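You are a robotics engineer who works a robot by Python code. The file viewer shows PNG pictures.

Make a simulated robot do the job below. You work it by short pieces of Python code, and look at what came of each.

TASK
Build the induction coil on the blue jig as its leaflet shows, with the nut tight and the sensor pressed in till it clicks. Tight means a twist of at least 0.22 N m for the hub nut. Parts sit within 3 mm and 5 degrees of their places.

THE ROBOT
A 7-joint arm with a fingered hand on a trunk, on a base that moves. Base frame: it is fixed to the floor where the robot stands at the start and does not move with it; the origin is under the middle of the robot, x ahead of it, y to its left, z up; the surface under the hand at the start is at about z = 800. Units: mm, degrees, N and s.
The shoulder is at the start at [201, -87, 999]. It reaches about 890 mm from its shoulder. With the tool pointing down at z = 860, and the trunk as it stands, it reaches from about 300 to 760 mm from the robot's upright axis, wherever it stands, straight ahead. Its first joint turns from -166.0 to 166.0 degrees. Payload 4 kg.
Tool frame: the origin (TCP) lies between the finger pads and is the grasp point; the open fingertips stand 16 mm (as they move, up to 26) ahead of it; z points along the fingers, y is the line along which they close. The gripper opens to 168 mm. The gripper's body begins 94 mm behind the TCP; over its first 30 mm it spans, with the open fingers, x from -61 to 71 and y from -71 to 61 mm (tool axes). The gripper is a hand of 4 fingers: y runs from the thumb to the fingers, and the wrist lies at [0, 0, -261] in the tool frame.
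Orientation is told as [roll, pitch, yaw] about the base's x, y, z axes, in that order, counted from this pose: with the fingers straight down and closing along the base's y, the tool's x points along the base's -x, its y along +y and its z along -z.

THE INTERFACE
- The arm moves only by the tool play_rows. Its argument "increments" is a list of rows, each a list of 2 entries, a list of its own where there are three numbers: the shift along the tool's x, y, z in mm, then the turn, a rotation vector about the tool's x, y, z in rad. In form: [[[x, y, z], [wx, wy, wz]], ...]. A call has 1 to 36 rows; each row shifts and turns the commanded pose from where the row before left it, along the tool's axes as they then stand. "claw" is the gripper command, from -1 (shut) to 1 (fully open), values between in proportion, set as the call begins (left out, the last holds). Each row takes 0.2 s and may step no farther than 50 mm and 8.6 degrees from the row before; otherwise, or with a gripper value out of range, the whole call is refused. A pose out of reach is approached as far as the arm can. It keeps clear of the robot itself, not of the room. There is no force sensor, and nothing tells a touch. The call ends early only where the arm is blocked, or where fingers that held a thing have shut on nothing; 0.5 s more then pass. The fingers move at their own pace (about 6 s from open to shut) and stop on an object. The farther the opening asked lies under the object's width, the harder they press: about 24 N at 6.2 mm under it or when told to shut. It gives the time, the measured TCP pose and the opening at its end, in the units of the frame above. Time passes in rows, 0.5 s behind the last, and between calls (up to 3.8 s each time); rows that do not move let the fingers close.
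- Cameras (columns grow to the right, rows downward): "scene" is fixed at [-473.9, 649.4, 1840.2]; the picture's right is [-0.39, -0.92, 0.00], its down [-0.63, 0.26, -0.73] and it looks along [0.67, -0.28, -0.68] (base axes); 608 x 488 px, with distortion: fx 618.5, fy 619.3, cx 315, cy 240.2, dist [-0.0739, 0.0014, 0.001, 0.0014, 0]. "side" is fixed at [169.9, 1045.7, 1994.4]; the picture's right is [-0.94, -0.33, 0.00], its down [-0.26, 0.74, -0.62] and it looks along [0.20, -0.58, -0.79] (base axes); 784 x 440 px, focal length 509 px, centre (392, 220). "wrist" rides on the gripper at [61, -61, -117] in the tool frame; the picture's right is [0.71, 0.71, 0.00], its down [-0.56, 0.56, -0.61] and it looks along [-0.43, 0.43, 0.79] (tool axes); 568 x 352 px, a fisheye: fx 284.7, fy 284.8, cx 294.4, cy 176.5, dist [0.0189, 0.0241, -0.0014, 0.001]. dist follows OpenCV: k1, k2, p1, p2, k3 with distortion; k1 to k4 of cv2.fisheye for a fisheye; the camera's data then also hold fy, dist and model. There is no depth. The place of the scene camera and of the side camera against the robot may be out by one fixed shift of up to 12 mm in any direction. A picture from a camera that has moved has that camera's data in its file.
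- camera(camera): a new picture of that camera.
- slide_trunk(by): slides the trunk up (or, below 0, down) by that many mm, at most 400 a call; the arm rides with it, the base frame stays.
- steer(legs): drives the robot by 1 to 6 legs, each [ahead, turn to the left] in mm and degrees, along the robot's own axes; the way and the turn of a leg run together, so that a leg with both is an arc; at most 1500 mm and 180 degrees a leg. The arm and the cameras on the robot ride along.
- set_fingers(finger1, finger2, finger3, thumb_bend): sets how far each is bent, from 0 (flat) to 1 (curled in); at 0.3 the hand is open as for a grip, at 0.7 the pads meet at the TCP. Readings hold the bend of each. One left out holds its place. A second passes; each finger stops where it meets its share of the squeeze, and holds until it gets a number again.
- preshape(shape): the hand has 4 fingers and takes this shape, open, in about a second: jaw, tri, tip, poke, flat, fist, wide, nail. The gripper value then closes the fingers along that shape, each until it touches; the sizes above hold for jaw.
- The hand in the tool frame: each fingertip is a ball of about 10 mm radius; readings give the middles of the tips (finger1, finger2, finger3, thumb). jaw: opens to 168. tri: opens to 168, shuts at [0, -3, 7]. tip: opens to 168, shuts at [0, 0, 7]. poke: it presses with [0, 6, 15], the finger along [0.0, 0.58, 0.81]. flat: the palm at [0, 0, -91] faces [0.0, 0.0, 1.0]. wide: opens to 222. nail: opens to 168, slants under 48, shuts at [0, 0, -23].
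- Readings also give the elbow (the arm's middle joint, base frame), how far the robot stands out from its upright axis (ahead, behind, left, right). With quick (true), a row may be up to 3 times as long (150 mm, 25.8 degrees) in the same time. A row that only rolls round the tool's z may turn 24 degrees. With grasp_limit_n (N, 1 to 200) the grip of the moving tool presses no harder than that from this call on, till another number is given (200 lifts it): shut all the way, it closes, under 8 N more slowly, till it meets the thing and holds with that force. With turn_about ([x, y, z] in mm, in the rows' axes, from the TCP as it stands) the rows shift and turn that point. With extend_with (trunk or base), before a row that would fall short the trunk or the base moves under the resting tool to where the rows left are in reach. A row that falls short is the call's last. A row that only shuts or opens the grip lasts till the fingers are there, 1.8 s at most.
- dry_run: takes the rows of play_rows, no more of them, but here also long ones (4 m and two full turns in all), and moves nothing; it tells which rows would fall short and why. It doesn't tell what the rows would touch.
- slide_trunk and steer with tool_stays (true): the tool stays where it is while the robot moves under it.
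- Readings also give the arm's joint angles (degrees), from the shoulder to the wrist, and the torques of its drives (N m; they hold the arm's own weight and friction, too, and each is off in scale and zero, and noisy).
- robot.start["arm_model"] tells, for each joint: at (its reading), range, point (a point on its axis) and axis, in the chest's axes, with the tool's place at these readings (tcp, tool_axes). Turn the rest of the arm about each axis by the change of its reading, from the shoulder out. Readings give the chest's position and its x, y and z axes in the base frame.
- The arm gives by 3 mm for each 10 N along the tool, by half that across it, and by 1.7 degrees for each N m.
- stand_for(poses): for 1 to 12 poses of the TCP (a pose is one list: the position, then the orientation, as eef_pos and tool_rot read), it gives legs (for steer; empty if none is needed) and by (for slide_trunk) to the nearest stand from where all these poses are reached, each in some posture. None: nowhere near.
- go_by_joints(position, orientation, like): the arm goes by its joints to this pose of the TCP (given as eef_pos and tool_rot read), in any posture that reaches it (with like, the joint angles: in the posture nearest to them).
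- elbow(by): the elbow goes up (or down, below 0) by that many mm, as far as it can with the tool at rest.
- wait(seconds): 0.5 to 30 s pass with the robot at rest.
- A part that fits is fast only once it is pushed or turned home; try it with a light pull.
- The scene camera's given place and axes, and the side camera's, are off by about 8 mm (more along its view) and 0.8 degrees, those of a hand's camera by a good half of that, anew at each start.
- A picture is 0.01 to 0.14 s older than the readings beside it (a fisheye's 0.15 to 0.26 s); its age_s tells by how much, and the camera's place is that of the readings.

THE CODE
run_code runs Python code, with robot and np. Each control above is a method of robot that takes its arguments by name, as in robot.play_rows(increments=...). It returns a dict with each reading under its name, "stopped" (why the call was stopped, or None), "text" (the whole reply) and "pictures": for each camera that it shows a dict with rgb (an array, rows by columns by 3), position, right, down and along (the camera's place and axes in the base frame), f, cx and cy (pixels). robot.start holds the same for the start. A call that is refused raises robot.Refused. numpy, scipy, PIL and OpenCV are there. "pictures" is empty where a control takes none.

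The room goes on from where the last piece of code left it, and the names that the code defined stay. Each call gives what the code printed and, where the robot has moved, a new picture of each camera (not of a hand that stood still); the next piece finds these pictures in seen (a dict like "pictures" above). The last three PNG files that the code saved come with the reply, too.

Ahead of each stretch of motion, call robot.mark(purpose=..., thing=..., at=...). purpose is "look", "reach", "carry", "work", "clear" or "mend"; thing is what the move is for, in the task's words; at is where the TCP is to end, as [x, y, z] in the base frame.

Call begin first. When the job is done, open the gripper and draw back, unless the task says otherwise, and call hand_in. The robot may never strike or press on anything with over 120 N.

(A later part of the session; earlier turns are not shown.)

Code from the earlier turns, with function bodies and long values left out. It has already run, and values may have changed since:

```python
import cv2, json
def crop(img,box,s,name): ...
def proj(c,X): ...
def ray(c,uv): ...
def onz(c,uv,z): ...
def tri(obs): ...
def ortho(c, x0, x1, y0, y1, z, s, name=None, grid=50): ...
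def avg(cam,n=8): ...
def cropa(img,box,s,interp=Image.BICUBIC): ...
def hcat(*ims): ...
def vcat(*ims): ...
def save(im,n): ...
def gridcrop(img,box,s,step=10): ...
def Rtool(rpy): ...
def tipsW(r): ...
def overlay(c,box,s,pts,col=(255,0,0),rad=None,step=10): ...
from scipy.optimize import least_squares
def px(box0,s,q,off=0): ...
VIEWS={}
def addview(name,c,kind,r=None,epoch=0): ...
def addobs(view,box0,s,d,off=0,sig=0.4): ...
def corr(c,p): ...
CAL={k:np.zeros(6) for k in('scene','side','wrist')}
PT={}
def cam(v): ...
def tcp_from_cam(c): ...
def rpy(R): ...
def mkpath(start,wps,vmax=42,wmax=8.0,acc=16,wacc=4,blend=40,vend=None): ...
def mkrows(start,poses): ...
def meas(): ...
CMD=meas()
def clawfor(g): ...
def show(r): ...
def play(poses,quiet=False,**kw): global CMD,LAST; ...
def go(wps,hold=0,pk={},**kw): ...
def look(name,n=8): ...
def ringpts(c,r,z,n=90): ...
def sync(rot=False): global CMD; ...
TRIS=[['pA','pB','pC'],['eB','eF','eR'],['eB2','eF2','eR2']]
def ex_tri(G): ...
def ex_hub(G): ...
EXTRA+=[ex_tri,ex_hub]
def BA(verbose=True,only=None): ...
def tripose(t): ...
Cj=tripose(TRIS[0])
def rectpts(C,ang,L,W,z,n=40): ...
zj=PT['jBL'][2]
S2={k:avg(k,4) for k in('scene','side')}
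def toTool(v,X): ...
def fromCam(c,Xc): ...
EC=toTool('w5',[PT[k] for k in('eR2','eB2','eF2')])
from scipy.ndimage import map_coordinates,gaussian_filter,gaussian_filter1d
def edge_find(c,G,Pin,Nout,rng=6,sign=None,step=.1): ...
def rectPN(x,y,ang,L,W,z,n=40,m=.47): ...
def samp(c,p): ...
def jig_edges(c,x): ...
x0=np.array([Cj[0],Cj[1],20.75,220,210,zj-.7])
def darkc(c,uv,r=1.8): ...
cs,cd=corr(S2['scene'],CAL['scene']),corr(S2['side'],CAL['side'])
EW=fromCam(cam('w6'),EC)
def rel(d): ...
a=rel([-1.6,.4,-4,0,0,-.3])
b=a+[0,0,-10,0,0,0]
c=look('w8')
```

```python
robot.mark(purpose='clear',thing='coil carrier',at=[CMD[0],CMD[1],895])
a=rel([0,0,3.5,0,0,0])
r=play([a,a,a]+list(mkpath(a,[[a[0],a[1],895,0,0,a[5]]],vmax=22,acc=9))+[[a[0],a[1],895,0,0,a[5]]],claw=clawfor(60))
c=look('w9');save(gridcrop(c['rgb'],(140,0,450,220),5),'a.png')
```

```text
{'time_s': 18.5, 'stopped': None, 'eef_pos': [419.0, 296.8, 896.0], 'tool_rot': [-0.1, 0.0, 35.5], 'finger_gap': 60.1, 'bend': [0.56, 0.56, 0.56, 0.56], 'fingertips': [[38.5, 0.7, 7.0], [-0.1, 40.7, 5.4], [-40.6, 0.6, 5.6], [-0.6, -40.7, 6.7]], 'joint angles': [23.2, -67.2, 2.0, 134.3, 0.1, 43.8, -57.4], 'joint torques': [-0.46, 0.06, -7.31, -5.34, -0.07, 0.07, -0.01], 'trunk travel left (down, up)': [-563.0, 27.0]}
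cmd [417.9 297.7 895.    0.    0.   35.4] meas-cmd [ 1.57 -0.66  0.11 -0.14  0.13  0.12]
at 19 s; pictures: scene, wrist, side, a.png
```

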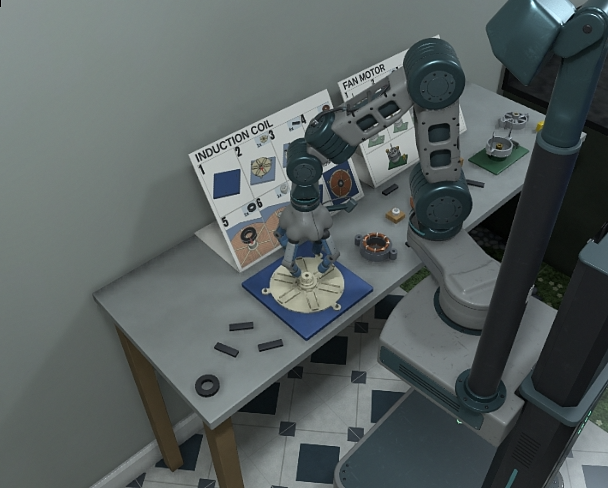

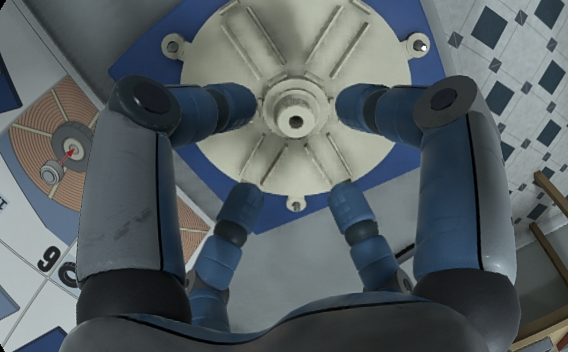

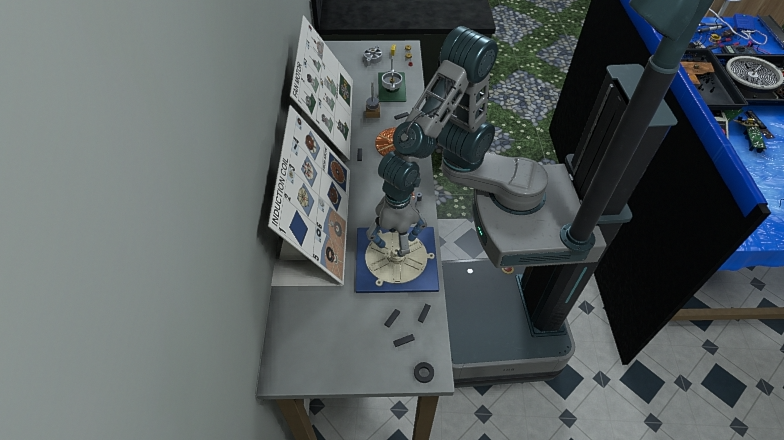

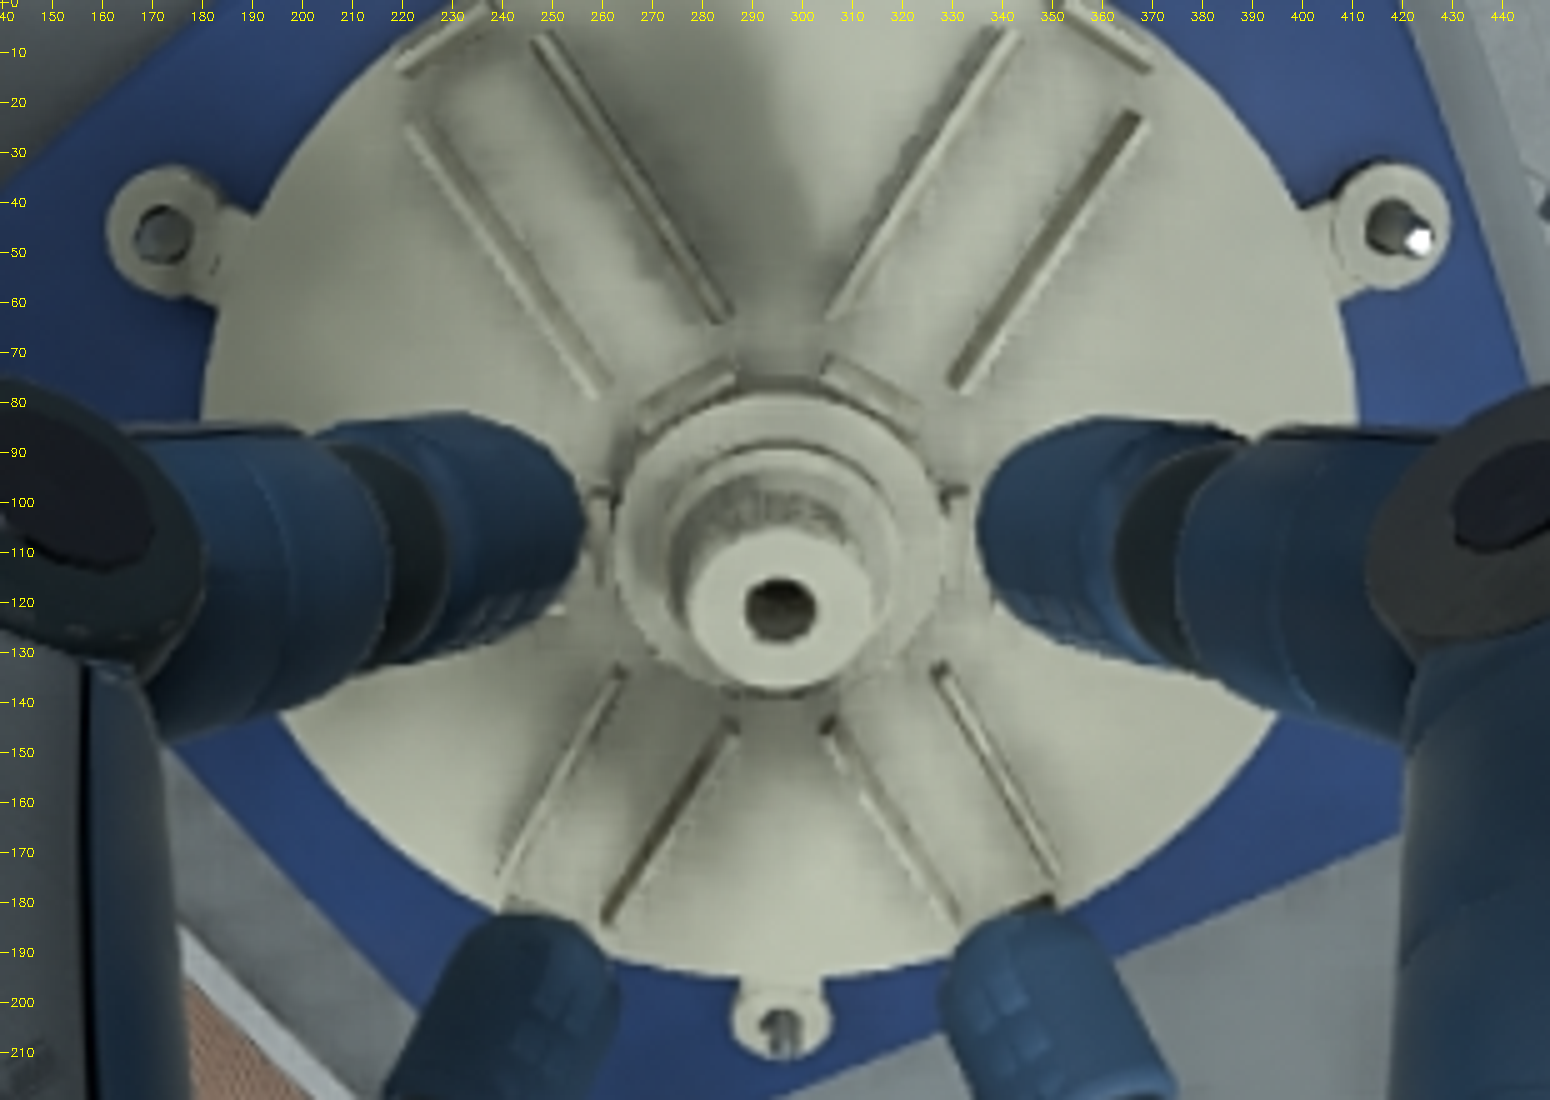

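```python
def stretch(im,box,s,step=10):
    x0,y0,x1,y1=box;a=np.asarray(im,float);sub=a[max(y0,0):y1,max(x0,0):x1];lo,hi=np.percentile(sub,[0.5,98]);return gridcrop((a-lo)/(hi-lo)*240,box,s,step)
c=cam('w9')
save(hcat(stretch(c['rgb'],(152,25,197,70),11),stretch(c['rgb'],(395,25,440,70),11),stretch(c['rgb'],(273,180,318,225),11)),'a.png')
S2={k:avg(k,6) for k in('scene','side')}
addview('scene2',S2['scene'],'scene');addview('side2',S2['side'],'side')
save(hcat(gridcrop(S2['scene']['rgb'],(255,245,355,325),8),gridcrop(S2['side']['rgb'],(355,220,445,300),8)),'b.png')
c8=cam('w8');c5=cam('w5')
save(vcat(hcat(stretch(c8['rgb'],(115,40,175,95),8),stretch(c8['rgb'],(415,40,475,95),8)),hcat(stretch(c5['rgb'],(115,40,175,95),8),stretch(c5['rgb'],(415,40,475,95),8))),'c.png')
```

```text
at 19 s; pictures: a.png, b.png, c.png
```

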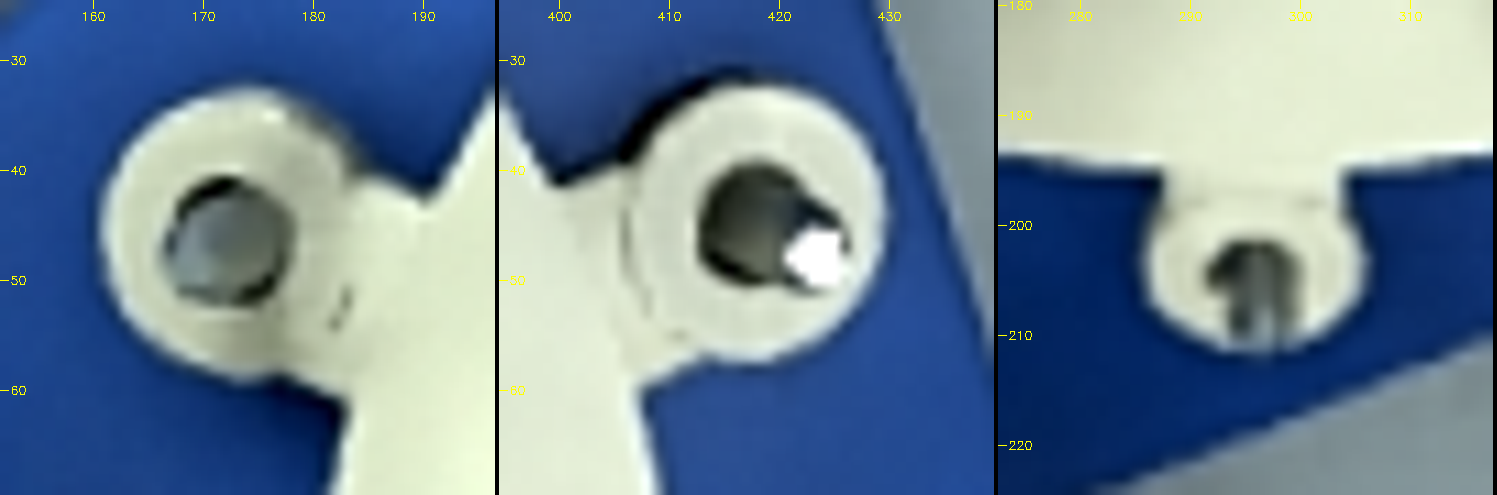

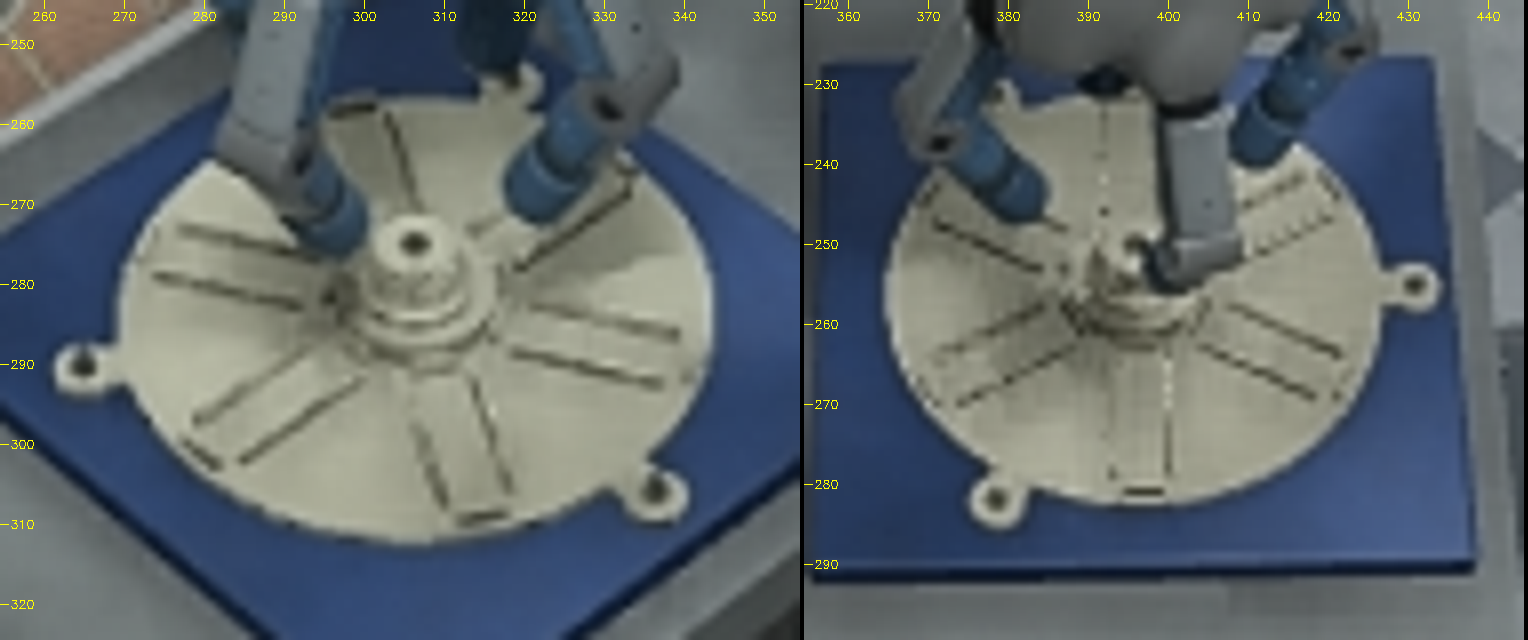

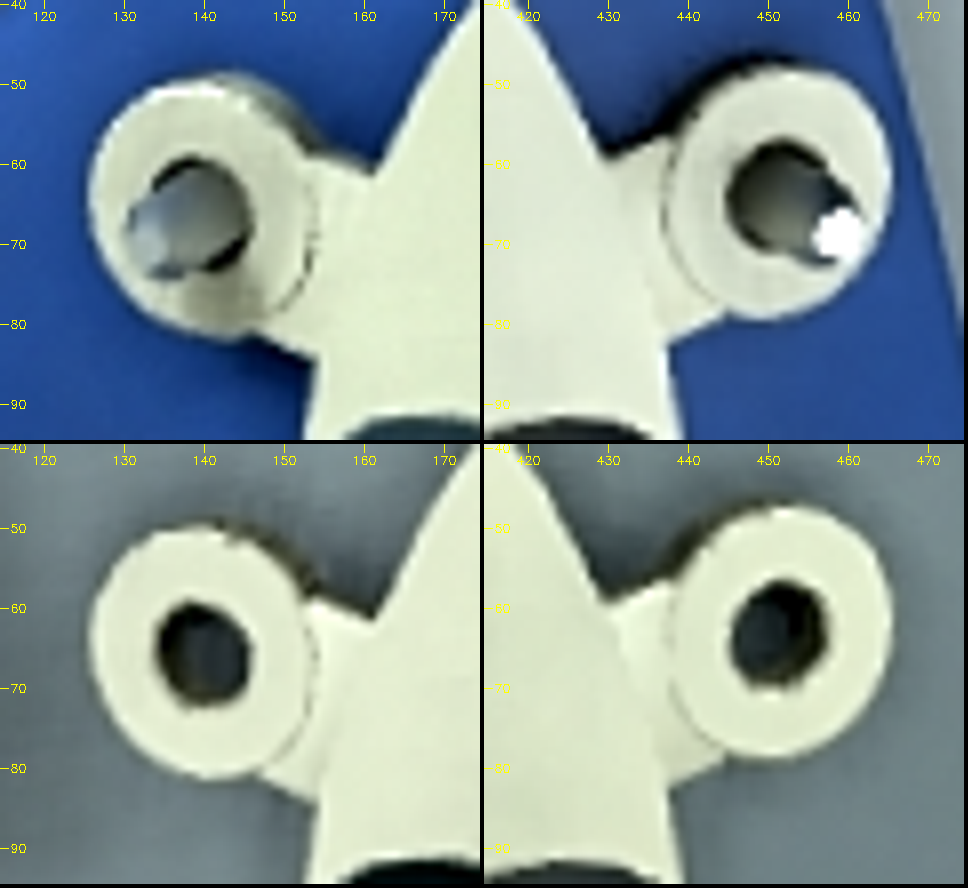

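```python
addobs('w9',(152,25),11,dict(eR3=(231,241),pA=(199,259)),sig=.3)
addobs('w9',(395,25),11,dict(eF3=(754,222),pC=(814,257)),499,sig=.3)
addobs('w9',(273,180),11,dict(eB3=(1253,272),pB=(1265,328)),998,sig=.4)
addobs('w9',(140,0),5,dict(hub3=(780,610.5)),sig=.25)
addobs('w8',(110,30),7,dict(pA=(167,283)),sig=.4);addobs('w8',(405,30),7,dict(pC=(945,274)),564,sig=.3);addobs('w8',(265,210),7,dict(pB=(1349,312)),1128,sig=.5)
addobs('w7',(110,30),9,dict(pA=(243,349)),sig=.4);addobs('w7',(405,30),9,dict(pC=(1158,326)),724,sig=.3);addobs('w7',(255,210),9,dict(pB=(371,349)),0,sig=.5)
addobs('scene2',(255,245),8,dict(eB3=(85,368),eF3=(656,495),hub3=(415,243)))
addobs('side2',(355,220),8,dict(eB3=(997,502),eF3=(1412,286)),804)
TRIS.append(['eB3','eF3','eR3'])
def ex_hub3(G):
    a,b,c_=[G(k) for k in TRIS[3]];n=np.cross(b-a,c_-a);n/=np.linalg.norm(n);n*=np.sign(n[2])
    hh=G('hub2')[2]-G('eR2')[2]
    return (G('hub3')-((a+b+c_)/3+n*hh))/.1
EXTRA.append(ex_hub3)
for k,p in zip(('eR3','eB3','eF3'),TRIS[0]): PT[k]=PT[p]-[0,0,8]
BA()
for t in TRIS: tripose(t)
```

```text
scene rms 0.19 [] 
side rms 0.16 [] 
w0 rms 0.22 [] [ 0.11  0.36 -0.17 -0.05  0.02  0.07]
w1 rms 0.16 [] [ 0.5   0.38  1.26  0.01  0.18 -0.08]
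w2 rms 0.12 [] [ 0.16 -0.28 -0.62  0.06 -0.03  0.01]
w3 rms 0.07 [] [ 0.29  0.66 -2.72  0.01  0.01 -0.02]
scene1 rms 0.07 [] 
side1 rms 0.10 [] 
w5 rms 0.25 [] [-0.09  0.15 -0.26 -0.01 -0.02  0.01]
w7 rms 0.28 [] [-0.71  0.3  -0.01 -0.08 -0.12  0.05]
w8 rms 0.22 [] [ 0.15 -0.11 -0.78  0.04  0.03 -0.03]
w9 rms 0.18 [] [ 0.2  -1.21  2.51  0.03  0.05 -0.07]
scene2 rms 0.22 [] 
side2 rms 0.20 [] 
{'scene': [4.31, -5.8, -12.45, -0.15, -0.15, 0.18], 'side': [-7.39, 0.97, 9.73, -0.21, 0.45, -0.45], 'wrist': [1.29, 0.54, 6.18, 0.08, -0.08, 0.04]} sd wrist [0.95 1.47 1.29 0.09 0.13 0.17]
b1 [367.9 472.4 803. ] [1.  1.1 1.8]
b2 [295.4 431.  803. ] [1.  1.2 1.8]
b3 [319.4 520.5 803. ] [1.1 1.2 1.8]
b4 [664.6 -47.  803. ] [1.9 1.7 1.8]
b5 [456.8  -7.8 803. ] [1.4 1.2 1.8]
b6 [ 597.6 -275.6  803. ] [2.8 2.5 1.8]
coil [ 563.7 -141.2  803.2] [2.5 2.3 3.3]
eB [599.  640.3 800.7] [1.1 1.  1.9]
eB2 [580.  581.7 800.5] [1.  0.9 1.9]
eB3 [432.8 393.2 815.6] [0.8 0.9 1.8]
eF [437.1 681.3 800.6] [1.2 1.2 1.9]
eF2 [417.3 619.9 800.5] [1.  1.1 1.9]
eF3 [327.4 263.5 815.7] [0.9 1.  1.8]
eR [482.6 520.6 800.6] [0.9 0.9 1.9]
eR2 [465.6 460.  800.5] [0.8 0.9 1.9]
eR3 [492.4 237.1 816.1] [0.8 0.8 1.8]
hub [506.2 614.  827. ] [1.1 1.  1.9]
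hub2 [487.6 553.8 827. ] [0.9 0.9 1.9]
hub3 [417.5 298.  842.3] [0.8 0.9 1.8]
jBL [482.4 434.8 809.3] [0.9 1.  1.8]
jBR [556.5 239.6 809.3] [1.  0.9 1.8]
jFL [277.1 356.5 809.3] [0.9 1.2 1.8]
jFR [351.2 160.4 809.2] [1.1 1.2 1.8]
nut [248.2 582.  805.6] [1.2 1.4 2. ]
pA [491.4 237.  823. ] [0.8 0.8 1.8]
pB [432.1 393.1 823. ] [0.8 0.9 1.8]
pC [326.5 263.8 823.1] [0.9 1.  1.8]
sB [500.3 128.1 827.8] [1.2 1.  1.9]
sF [423.7  72.8 827.8] [1.2 1.1 1.9]
sens [559.3  -6.  822.6] [2.3 2.2 3.2]
[416.68 297.97 823.04] [(96.44, -39.2), (96.42, 80.78), (96.45, -159.22)]
[506.22 614.07 800.61] [(96.45, 15.8), (96.45, 135.82), (96.42, -104.2)]
[487.63 553.84 800.5 ] [(96.44, 16.79), (96.44, 136.8), (96.42, -103.21)]
[417.52 297.94 815.78] [(96.44, 80.91), (96.45, -159.08), (96.44, -39.08)]
at 19 s; pictures: none, as the robot has not moved
```

```python
Cj=tripose(TRIS[0]);zj=PT['jBL'][2]
def overlay2(c,box,s,sets,st=True):
    im=stretch(c['rgb'],box,s) if st else gridcrop(c['rgb'],box,s)
    for pts,col in zip(sets,[(255,0,0),(0,255,0),(255,255,0),(0,255,255),(255,0,255)]):
        for p in proj(c,pts):
            if np.isfinite(p).all(): cv2.circle(im,(int((p[0]-box[0]+.5)*s),int((p[1]-box[1]+.5)*s)),1,col,-1)
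    return im
sets=[rectpts(Cj,20.8,220,210,z,80) for z in(zj,zj-12,zj-15)]
save(hcat(overlay2(cam('w5'),(0,0,120,130),7,sets),overlay2(cam('w2'),(0,0,100,90),7,sets)),'a.png')
sets=[rectpts(Cj,20.8,220,210,z,20) for z in(zj,zj-12,zj-15)]
save(hcat(overlay2(cam('scene'),(280,310,335,345),14,sets),overlay2(cam('side'),(350,270,400,300),14,sets)),'b.png')
sets=[np.vstack([ringpts(PT[k],3,z,16) for k in TRIS[0]]) for z in(zj,zj+3)]+[np.array([PT[k] for k in TRIS[0]])]
save(vcat(hcat(overlay2(cam('w0'),(362,76,392,104),14,sets),overlay2(cam('w0'),(275,128,305,156),14,sets),overlay2(cam('w0'),(357,160,387,188),14,sets)),hcat(overlay2(cam('scene'),(255,280,275,300),20,sets),overlay2(cam('scene'),(326,296,346,316),20,sets),overlay2(cam('w5'),(0,0,50,30),10,sets))),'c.png')
```

```text
[416.68 297.97 823.04] [(96.44, -39.2), (96.42, 80.78), (96.45, -159.22)]
at 19 s; pictures: a.png, b.png, c.png
```

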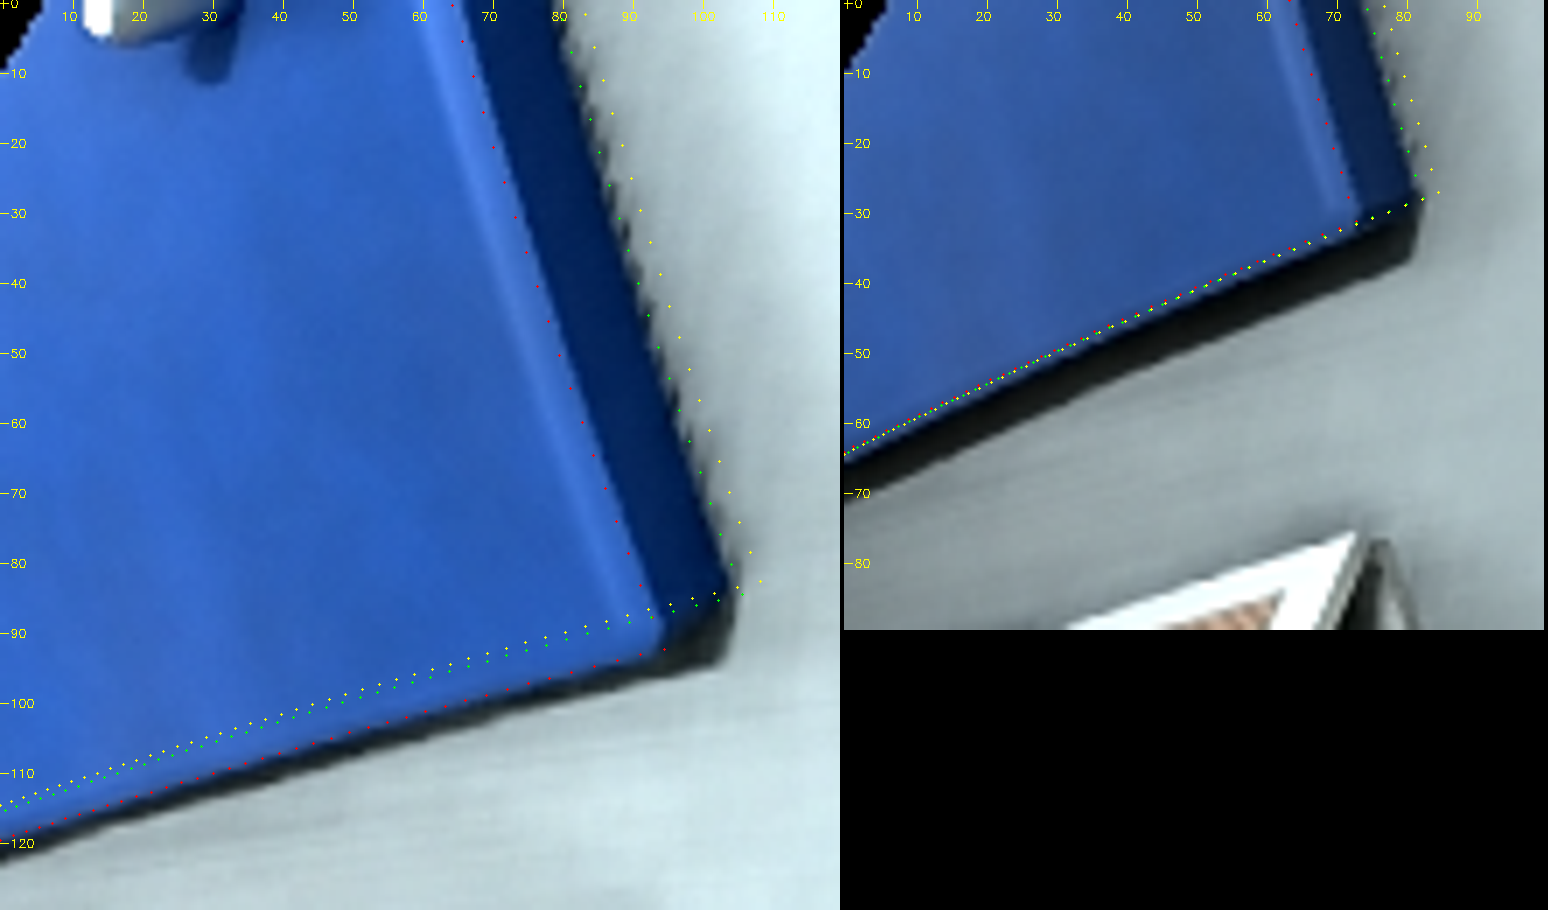

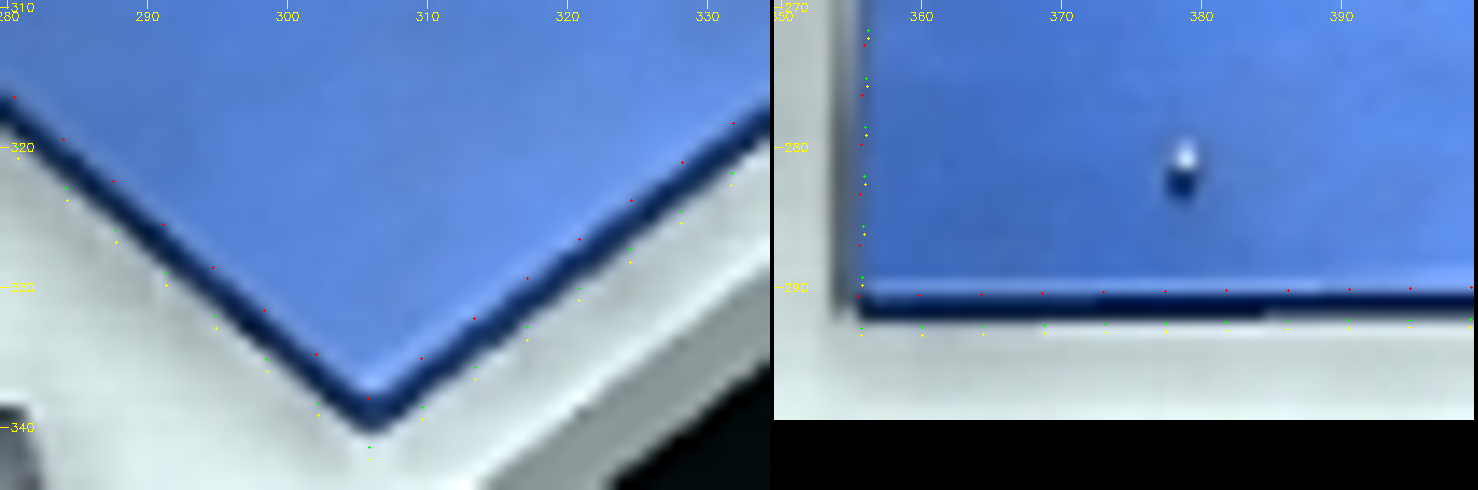

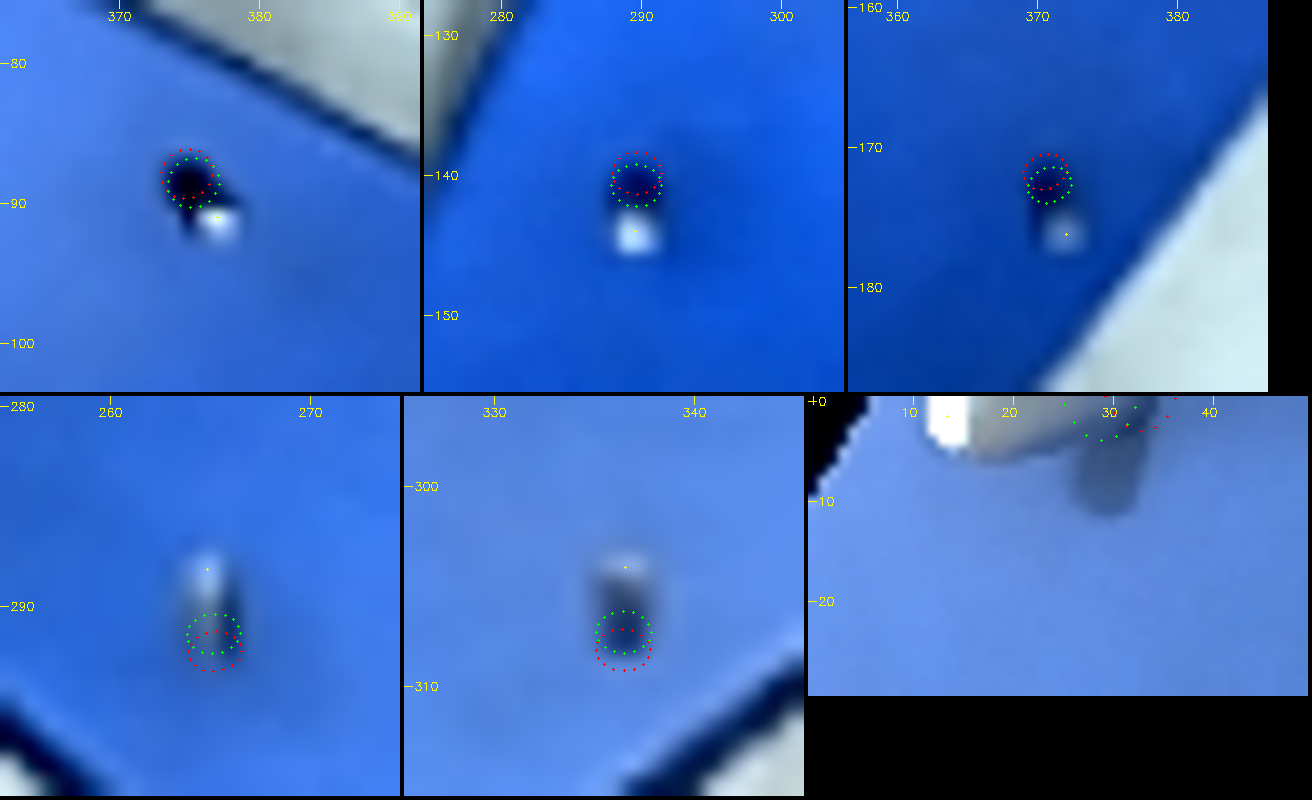

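```python
robot.mark(purpose='reach',thing='ferrite bar',at=[368,472,800])
r=robot.preshape(shape='nail');LAST=r;print(r['text'])
c=look('w10');save(gridcrop(c['rgb'],(140,0,450,290),4),'a.png')
print(meas())
```

```text
time_s: 19.4
eef_pos: [419.0, 297.1, 895.6]
tool_rot: [-0.2, 0.0, 35.5]
finger_gap: 166.6
shape: nail
bend: [0.12, 0.31, 0.13, 0.3]
fingertips: [[116.3, 0.0, -5.7], [-0.1, 91.6, 7.4], [-114.8, 0.2, -4.7], [-0.8, -92.9, 7.8]]
joint angles: [23.2, -67.1, 2.2, 134.2, 0.1, 43.8, -57.4]
joint torques: [0.05, -0.25, -7.81, -5.15, 0.04, 0.01, -0.03]
elbow: [333.7, 91.1, 1339.7]
trunk travel left (down, up): [-563.0, 27.0]
robot x, y, heading: [98.5, 22.9, 24.3]
stands out: [534.0, 255.0, 267.0, 267.0]
chest position: [97.4, 20.9, 1079.6]
chest axes: [[0.9121, 0.4099, 0.0], [-0.4099, 0.9121, -0.0001], [0.0, 0.0001, 1.0]]
[419.47603226 297.30892101 894.73648011  -0.16284032   0.17958984  35.53801328]
at 19 s; pictures: scene, wrist, side, a.png
```

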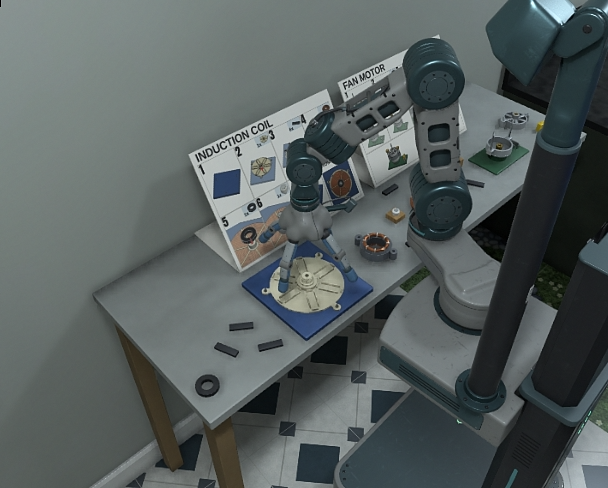

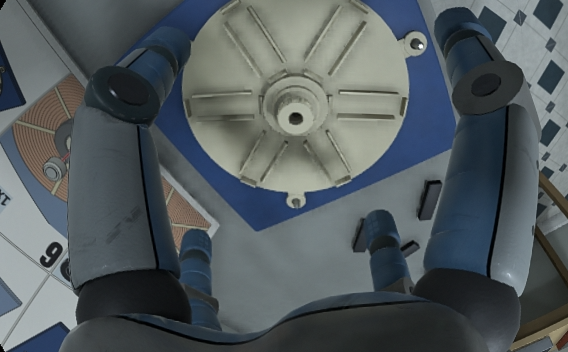

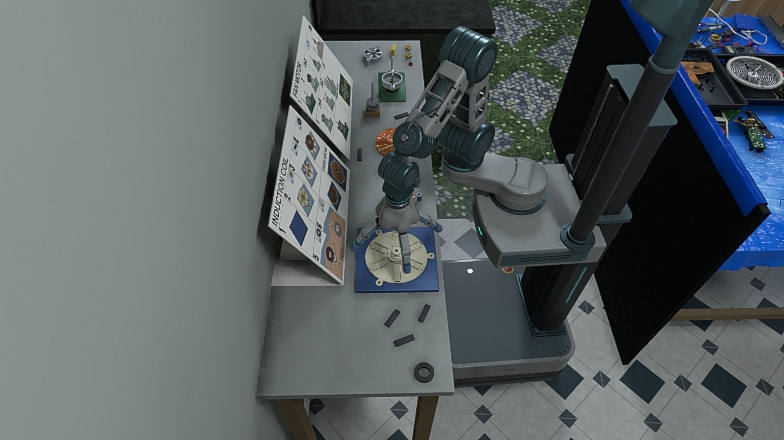

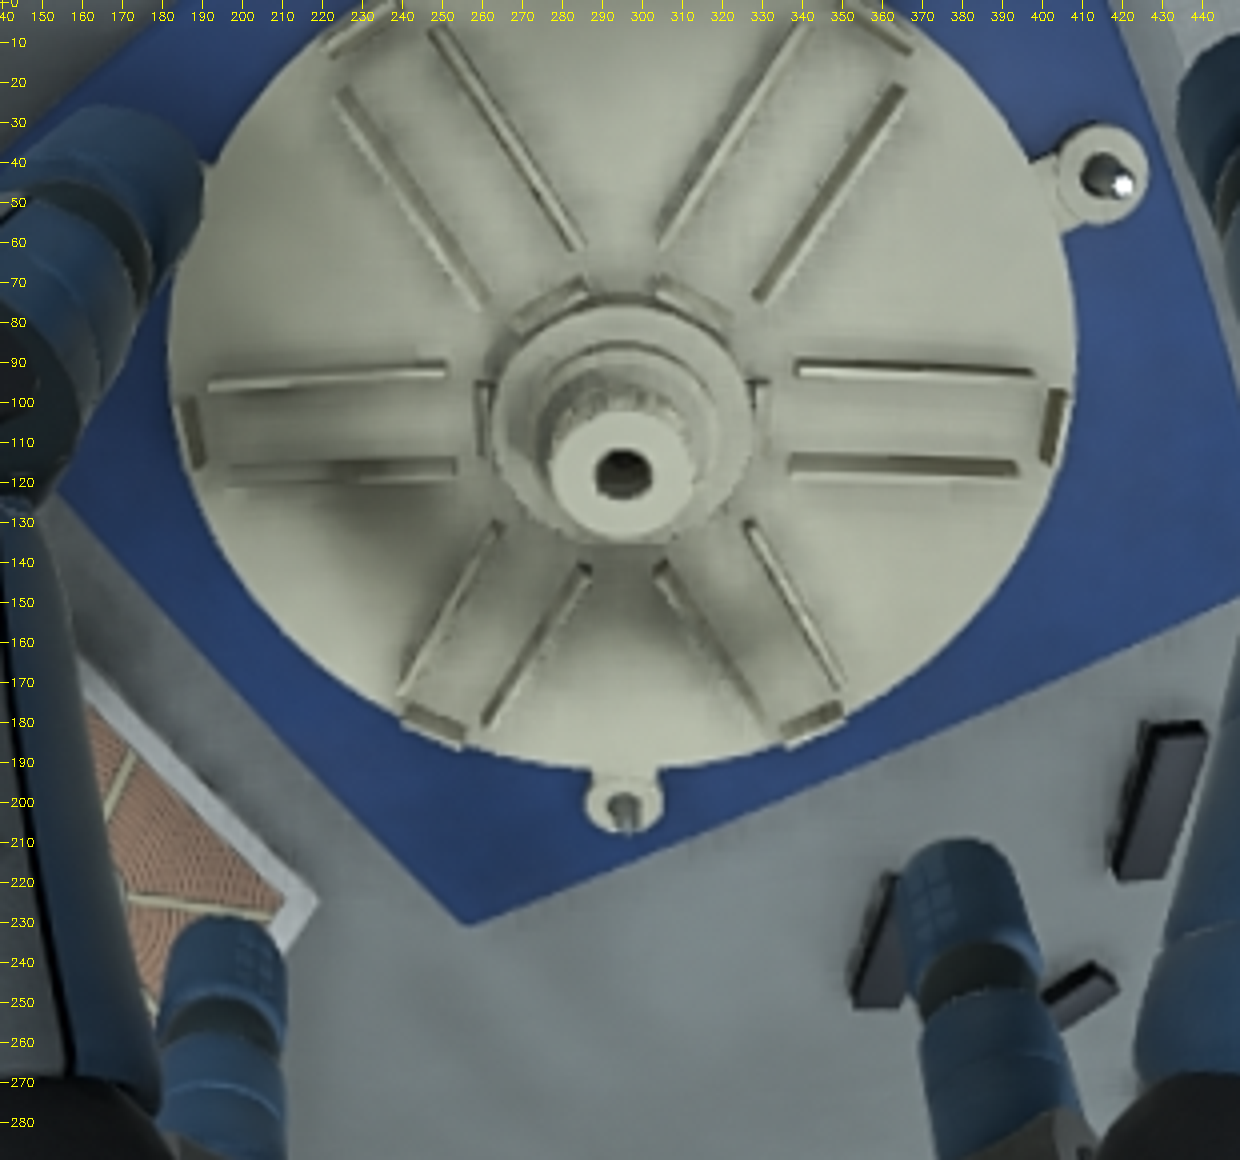

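```python
VIEWS['w9']['loose']=np.array([2,10,12,1,1,1]);VIEWS['w7']['loose']=np.array([1,2,2,1,1,1]);VIEWS['w2']['loose']=VIEWS['w3']['loose']=np.array([2,8,10,1,1,1]);VIEWS['w1']['loose']=3
addobs('w10',(140,0),4,dict(hub3=(623.5,474),pC=(1123,186),eF3=(1103,174),eB3=(624,805),pB=(628,824)),sig=.35)
BA(only=['hub3','eR3','b1','b2','b3','jBL'])
CC=tripose(TRIS[3]);Cj=tripose(TRIS[0])
def box_sil(c,x,n=14):
    """silhouette model points and outward normals of a box x=(x,y,ang,L,W,ztop,H)"""
    P,N=rectPN(*x[:6],n=n,m=.38)
    near=((np.asarray(c['position'])-P)*N).sum(1)>0
    P=P.copy();P[near,2]-=x[6];return P,N
def fit_bar(cams,x0,free,rng=(6,3,2),masks=None,verbose=True):
    x0=np.array(x0,float)
    for rg in rng:
        D=[]
        for c in cams:
            G=np.asarray(c['rgb'],float).mean(2);P,N=box_sil(c,x0);q,s,n=edge_find(c,G,P,N,rg,1)
            a=samp(c,q-1.5*n);b=samp(c,q+2.5*n)
            ok=(s>5)&(a[:,2]<a[:,0]*1.45+4)&(b[:,2]<b[:,0]*1.4)&(a.mean(1)<85)
            D.append((c,q,n,ok))
        def f(y):
            x=x0.copy();x[free]=y
            return np.concatenate([((proj(c,box_sil(c,x)[0])-q)*n).sum(1)[ok] for c,q,n,ok in D]+[(y-x0[free])*.01])
        s=least_squares(f,x0[free],loss='cauchy',f_scale=.4);x0[free]=s.x
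    if verbose: print(x0.round(2),'mad %.2f'%np.median(np.abs(s.fun)),[d[3].reshape(4,-1).sum(1).tolist() for d in D])
    return x0
BAR={}
for k,a,vs in(('b1',78,['scene','side','w0','w1','w10']),('b2',86,['scene','side','w0','w1','w10']),('b3',40,['scene','side','w1']),('b4',110,['scene','side']),('b5',96,['scene','side','w0']),('b6',47,['scene','side1','w0'])):
    BAR[k]=fit_bar([cam(v) for v in vs],[*PT[k][:2],a,52,15,803.3,5],[0,1,2,3,4],rng=(3,2,1.5))
def ortho_rot(c,C,ang,z,L,W,s):
    a=np.radians(ang);u=np.array([np.cos(a),np.sin(a)]);v=np.array([-u[1],u[0]])
    U,V=np.meshgrid(np.arange(-L/2,L/2,1/s),np.arange(W/2,-W/2,-1/s))
    p=np.asarray(C)[:2]+U.reshape(-1,1)*u+V.reshape(-1,1)*v
    uv=proj(c,np.c_[p,np.full(len(p),z)]).reshape(*U.shape,2).astype(np.float32)
    im=cv2.remap(np.asarray(c['rgb']).astype(np.float32),uv[...,0],uv[...,1],cv2.INTER_CUBIC)
    lo,hi=np.percentile(im,[1,99.5]);im=((im-lo)/(hi-lo)*250).clip(0,255).astype(np.uint8)
    for i in np.arange(-(L//20)*10,L/2,10):
        for j in np.arange(-(W//20)*10,W/2,10):
            cv2.drawMarker(im,(int(round((i+L/2)*s)),int(round((W/2-j)*s))),(255,0,0) if (i or j) else (0,255,0),cv2.MARKER_CROSS,5,1)
    return im
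def pocket(k,r=53): a=50.8+60*k;return CC[:2]+r*np.array([np.cos(np.radians(a)),np.sin(np.radians(a))]),a
save(vcat(*[hcat(*[ortho_rot(cam('w10'),*pocket(k),CC[2]-1,80,36,9) for k in ks]) for ks in((0,1),(2,5),(3,4))]),'a.png')
C2=tripose(TRIS[2]);a=106.8
save(ortho_rot(cam('w3'),C2[:2]+53*np.array([np.cos(np.radians(a)),np.sin(np.radians(a))]),a,C2[2]-1,80,40,16),'b.png')
print(cam('w3')['position']-C2)
save(vcat(*[hcat(*[ortho_rot(cam(v),BAR[k],BAR[k][2],803.3,80,36,7) for v,k in kk]) for kk in((('w1','b1'),('w1','b2')),(('w10','b2'),('w1','b3')),(('w0','b5'),('w10','b1')))]),'c.png')
```

```text
scene rms 0.19 [] 
side rms 0.16 [] 
w0 rms 0.21 [] [ 0.13  0.21  0.04 -0.01  0.02  0.07]
w1 rms 0.13 [] [ 0.51  0.11  1.97  0.07  0.19 -0.09]
w2 rms 0.13 [] [ 0.04 -0.58 -0.35  0.07 -0.03  0.01]
w3 rms 0.06 [] [ 0.24  0.43 -2.63  0.01  0.01 -0.02]
scene1 rms 0.06 [] 
side1 rms 0.09 [] 
w5 rms 0.25 [] [-0.06  0.01 -0.14  0.01 -0.02  0.01]
w7 rms 0.26 [] [-0.71 -0.25  0.82 -0.05 -0.12  0.06]
w8 rms 0.23 [] [ 0.14 -0.63 -0.03  0.08  0.02 -0.02]
w9 rms 0.14 [] [ 0.26 -2.34  3.65 -0.03  0.03 -0.06]
scene2 rms 0.20 [] 
side2 rms 0.17 [] 
w10 rms 0.19 [] [ 0.2   0.44 -0.21 -0.08  0.06 -0.04]
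{'scene': [3.88, -4.79, -11.18, -0.09, -0.13, 0.22], 'side': [-6.16, 2.06, 11.57, -0.15, 0.39, -0.41], 'wrist': [0.83, 1.11, 5.38, 0.04, -0.07, 0.04]} sd wrist [0.96 1.46 1.28 0.09 0.13 0.17]
b1 [368.2 472.1 803.6] [1.  1.1 1.8]
b2 [295.8 430.8 803.6] [1.  1.2 1.8]
b3 [319.8 520.1 803.6] [1.1 1.2 1.8]
eR3 [492.6 237.  815.9] [0.8 0.8 1.8]
hub3 [417.9 297.7 842.3] [0.8 0.9 1.8]
jBL [482.7 434.5 809.8] [0.9 1.  1.8]
[417.94 297.74 815.85] [(96.26, 80.88), (96.28, -159.11), (96.25, -39.11)]
[417.1 297.8 823.2] [(96.26, -39.22), (96.24, 80.76), (96.26, -159.24)]
[367.88 472.64  75.23  52.69  15.5  803.3    5.  ] mad 0.16 [[14, 14, 14, 14], [14, 14, 14, 14], [14, 14, 14, 14], [14, 14, 14, 14], [14, 4, 0, 14]]
[295.23 431.49  84.68  52.29  15.97 803.3    5.  ] mad 0.21 [[14, 14, 14, 14], [14, 14, 14, 14], [7, 14, 12, 14], [14, 14, 14, 14], [14, 13, 14, 14]]
[320.04 520.39  41.71  52.52  15.81 803.3    5.  ] mad 0.10 [[14, 14, 14, 14], [14, 14, 14, 14], [14, 14, 14, 14]]
[664.12 -47.03 109.25  53.08  15.6  803.3    5.  ] mad 0.09 [[14, 14, 14, 14], [14, 14, 14, 14]]
[457.33  -8.48  96.86  52.74  15.69 803.3    5.  ] mad 0.10 [[14, 14, 14, 14], [14, 14, 14, 14], [14, 14, 14, 14]]
[ 597.85 -275.81   46.     51.54   16.84  803.3     5.  ] mad 0.18 [[14, 14, 14, 14], [14, 14, 14, 14], [14, 0, 10, 12]]
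[487.62 553.41 801.52] [(96.26, 16.78), (96.26, 136.79), (96.24, -103.22)]
[-59.22375276  37.50933267 143.46357227]
at 19 s; pictures: a.png, b.png, c.png
```

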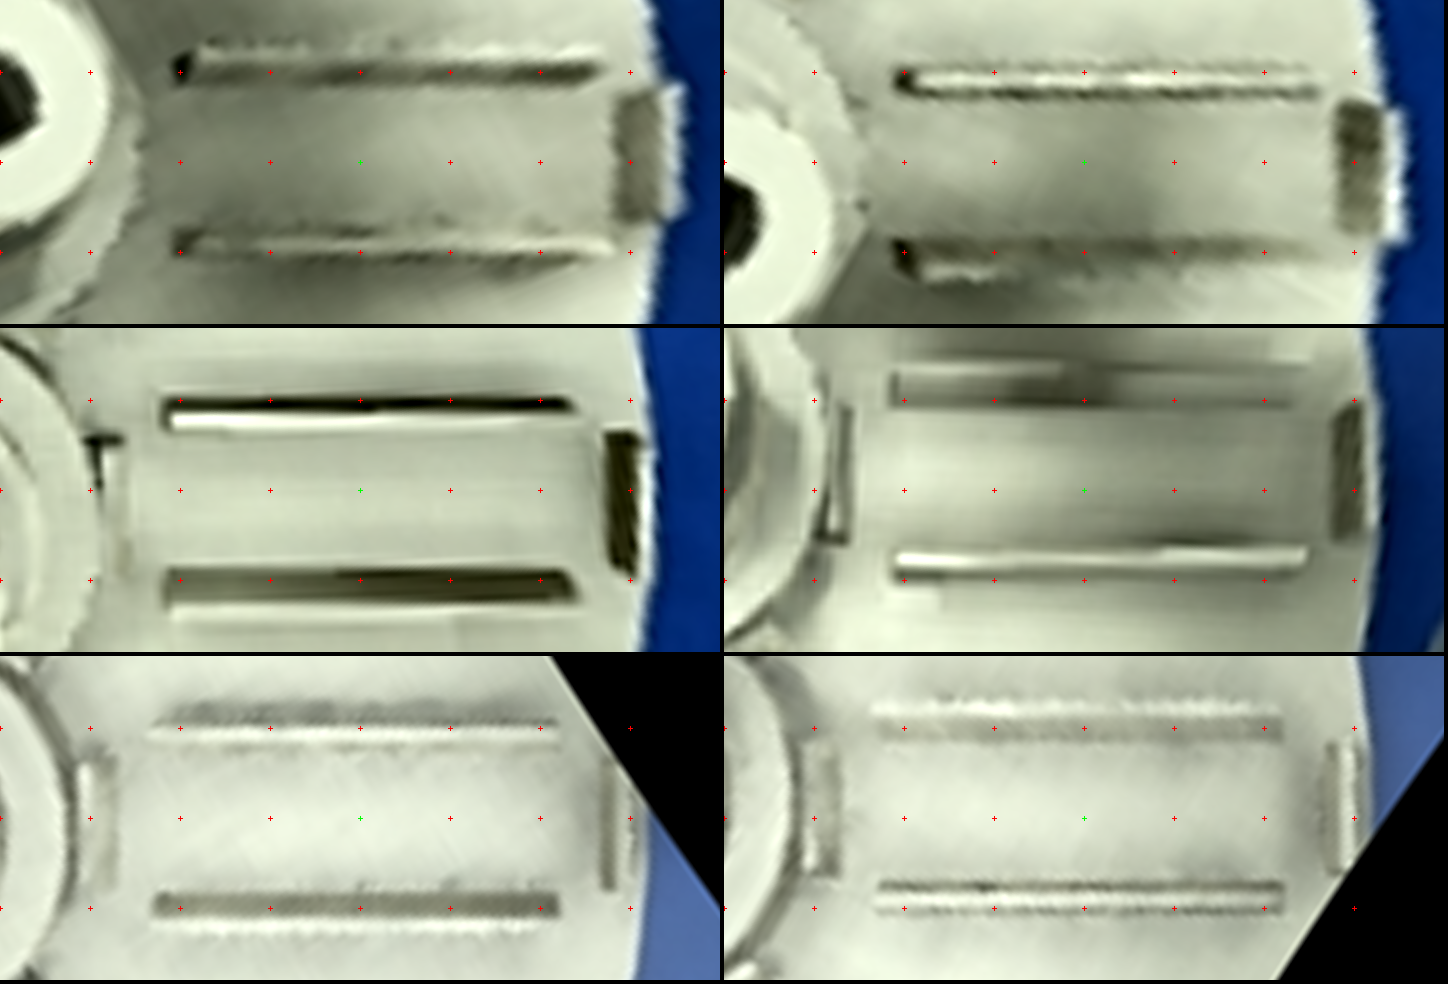

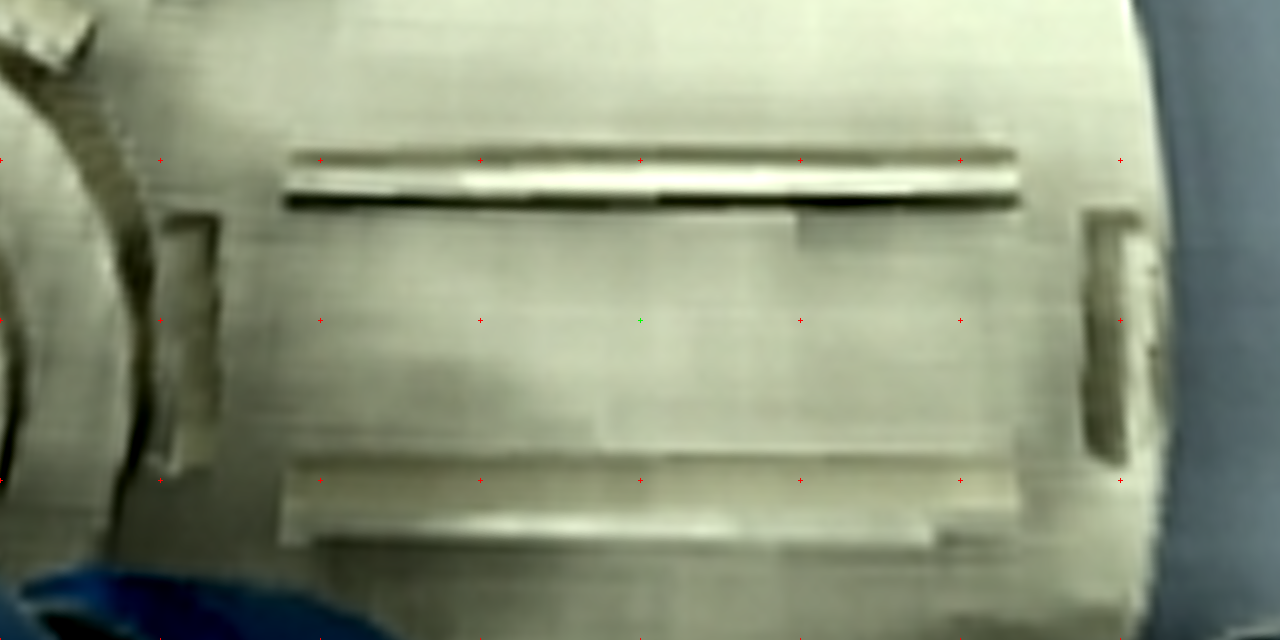

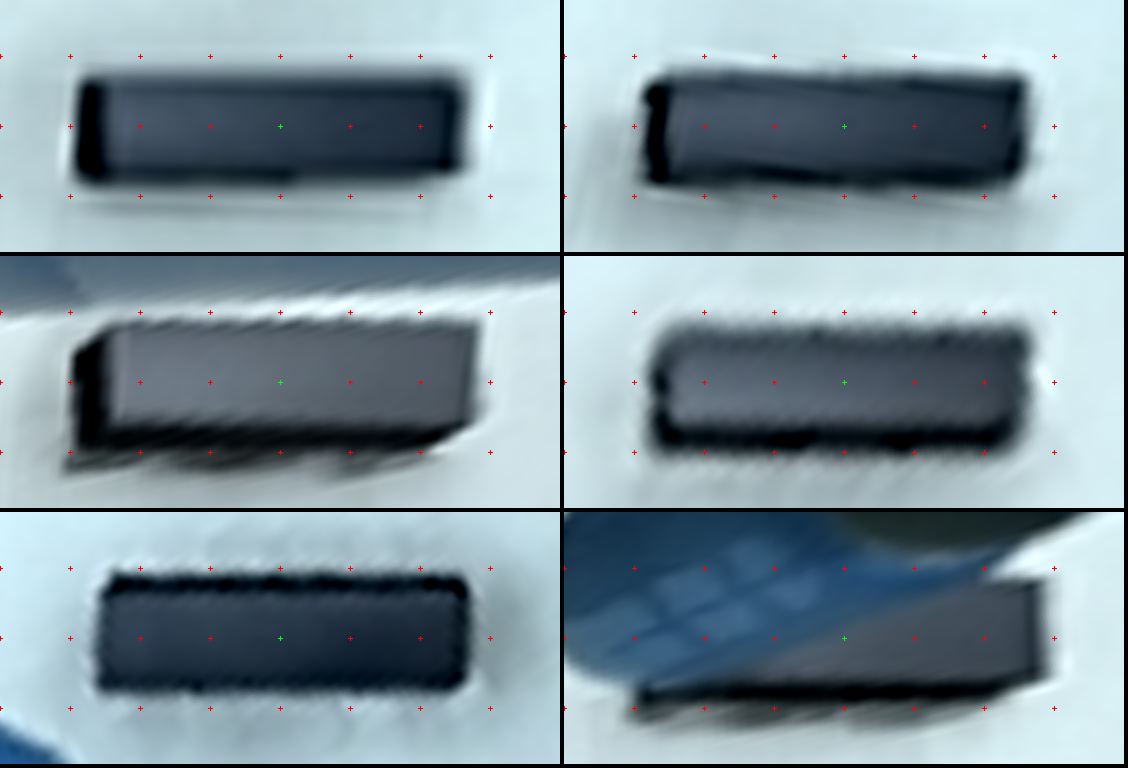

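```python
sync()
b=BAR['b1']
robot.mark(purpose='reach',thing='ferrite bar',at=[b[0],b[1],800])
r=go([[b[0]+6,b[1]-25,885,0,0,b[2]-5],[b[0],b[1],850,0,0,b[2]]],pk=dict(vmax=18,acc=6),hold=3,claw=clawfor(27))
c=look('w11');save(overlay(c,(0,0,568,352),2.8,rectpts(b,b[2],52,15,803.3,8),step=50),'a.png')
S={k:avg(k,3) for k in('scene','side')}
save(hcat(gridcrop(S['scene']['rgb'],(170,220,320,370),5),gridcrop(S['side']['rgb'],(320,230,470,380),5)),'b.png')
```

```text
{'time_s': 23.0, 'stopped': None, 'eef_pos': [369.0, 472.5, 850.6], 'tool_rot': [-0.2, 0.1, 75.4], 'finger_gap': 25.8, 'bend': [0.05, 0.71, 0.04, 0.47], 'fingertips': [[124.0, -0.8, -12.7], [-0.1, 23.5, -22.8], [-123.4, -0.1, -13.1], [-0.8, -22.3, -22.8]], 'joint angles': [7.3, -64.5, 28.7, 106.9, 0.2, 44.5, -84.0], 'joint torques': [0.13, -0.48, -14.03, -4.98, 0.05, 0.0, -0.02], 'trunk travel left (down, up)': [-563.0, 27.0]}
cmd [367.9 472.6 850.    0.    0.   75.2] meas-cmd [ 2.08  0.39 -0.42 -0.23  0.26  0.1 ]
at 23 s; pictures: scene, wrist, side, a.png, b.png
```

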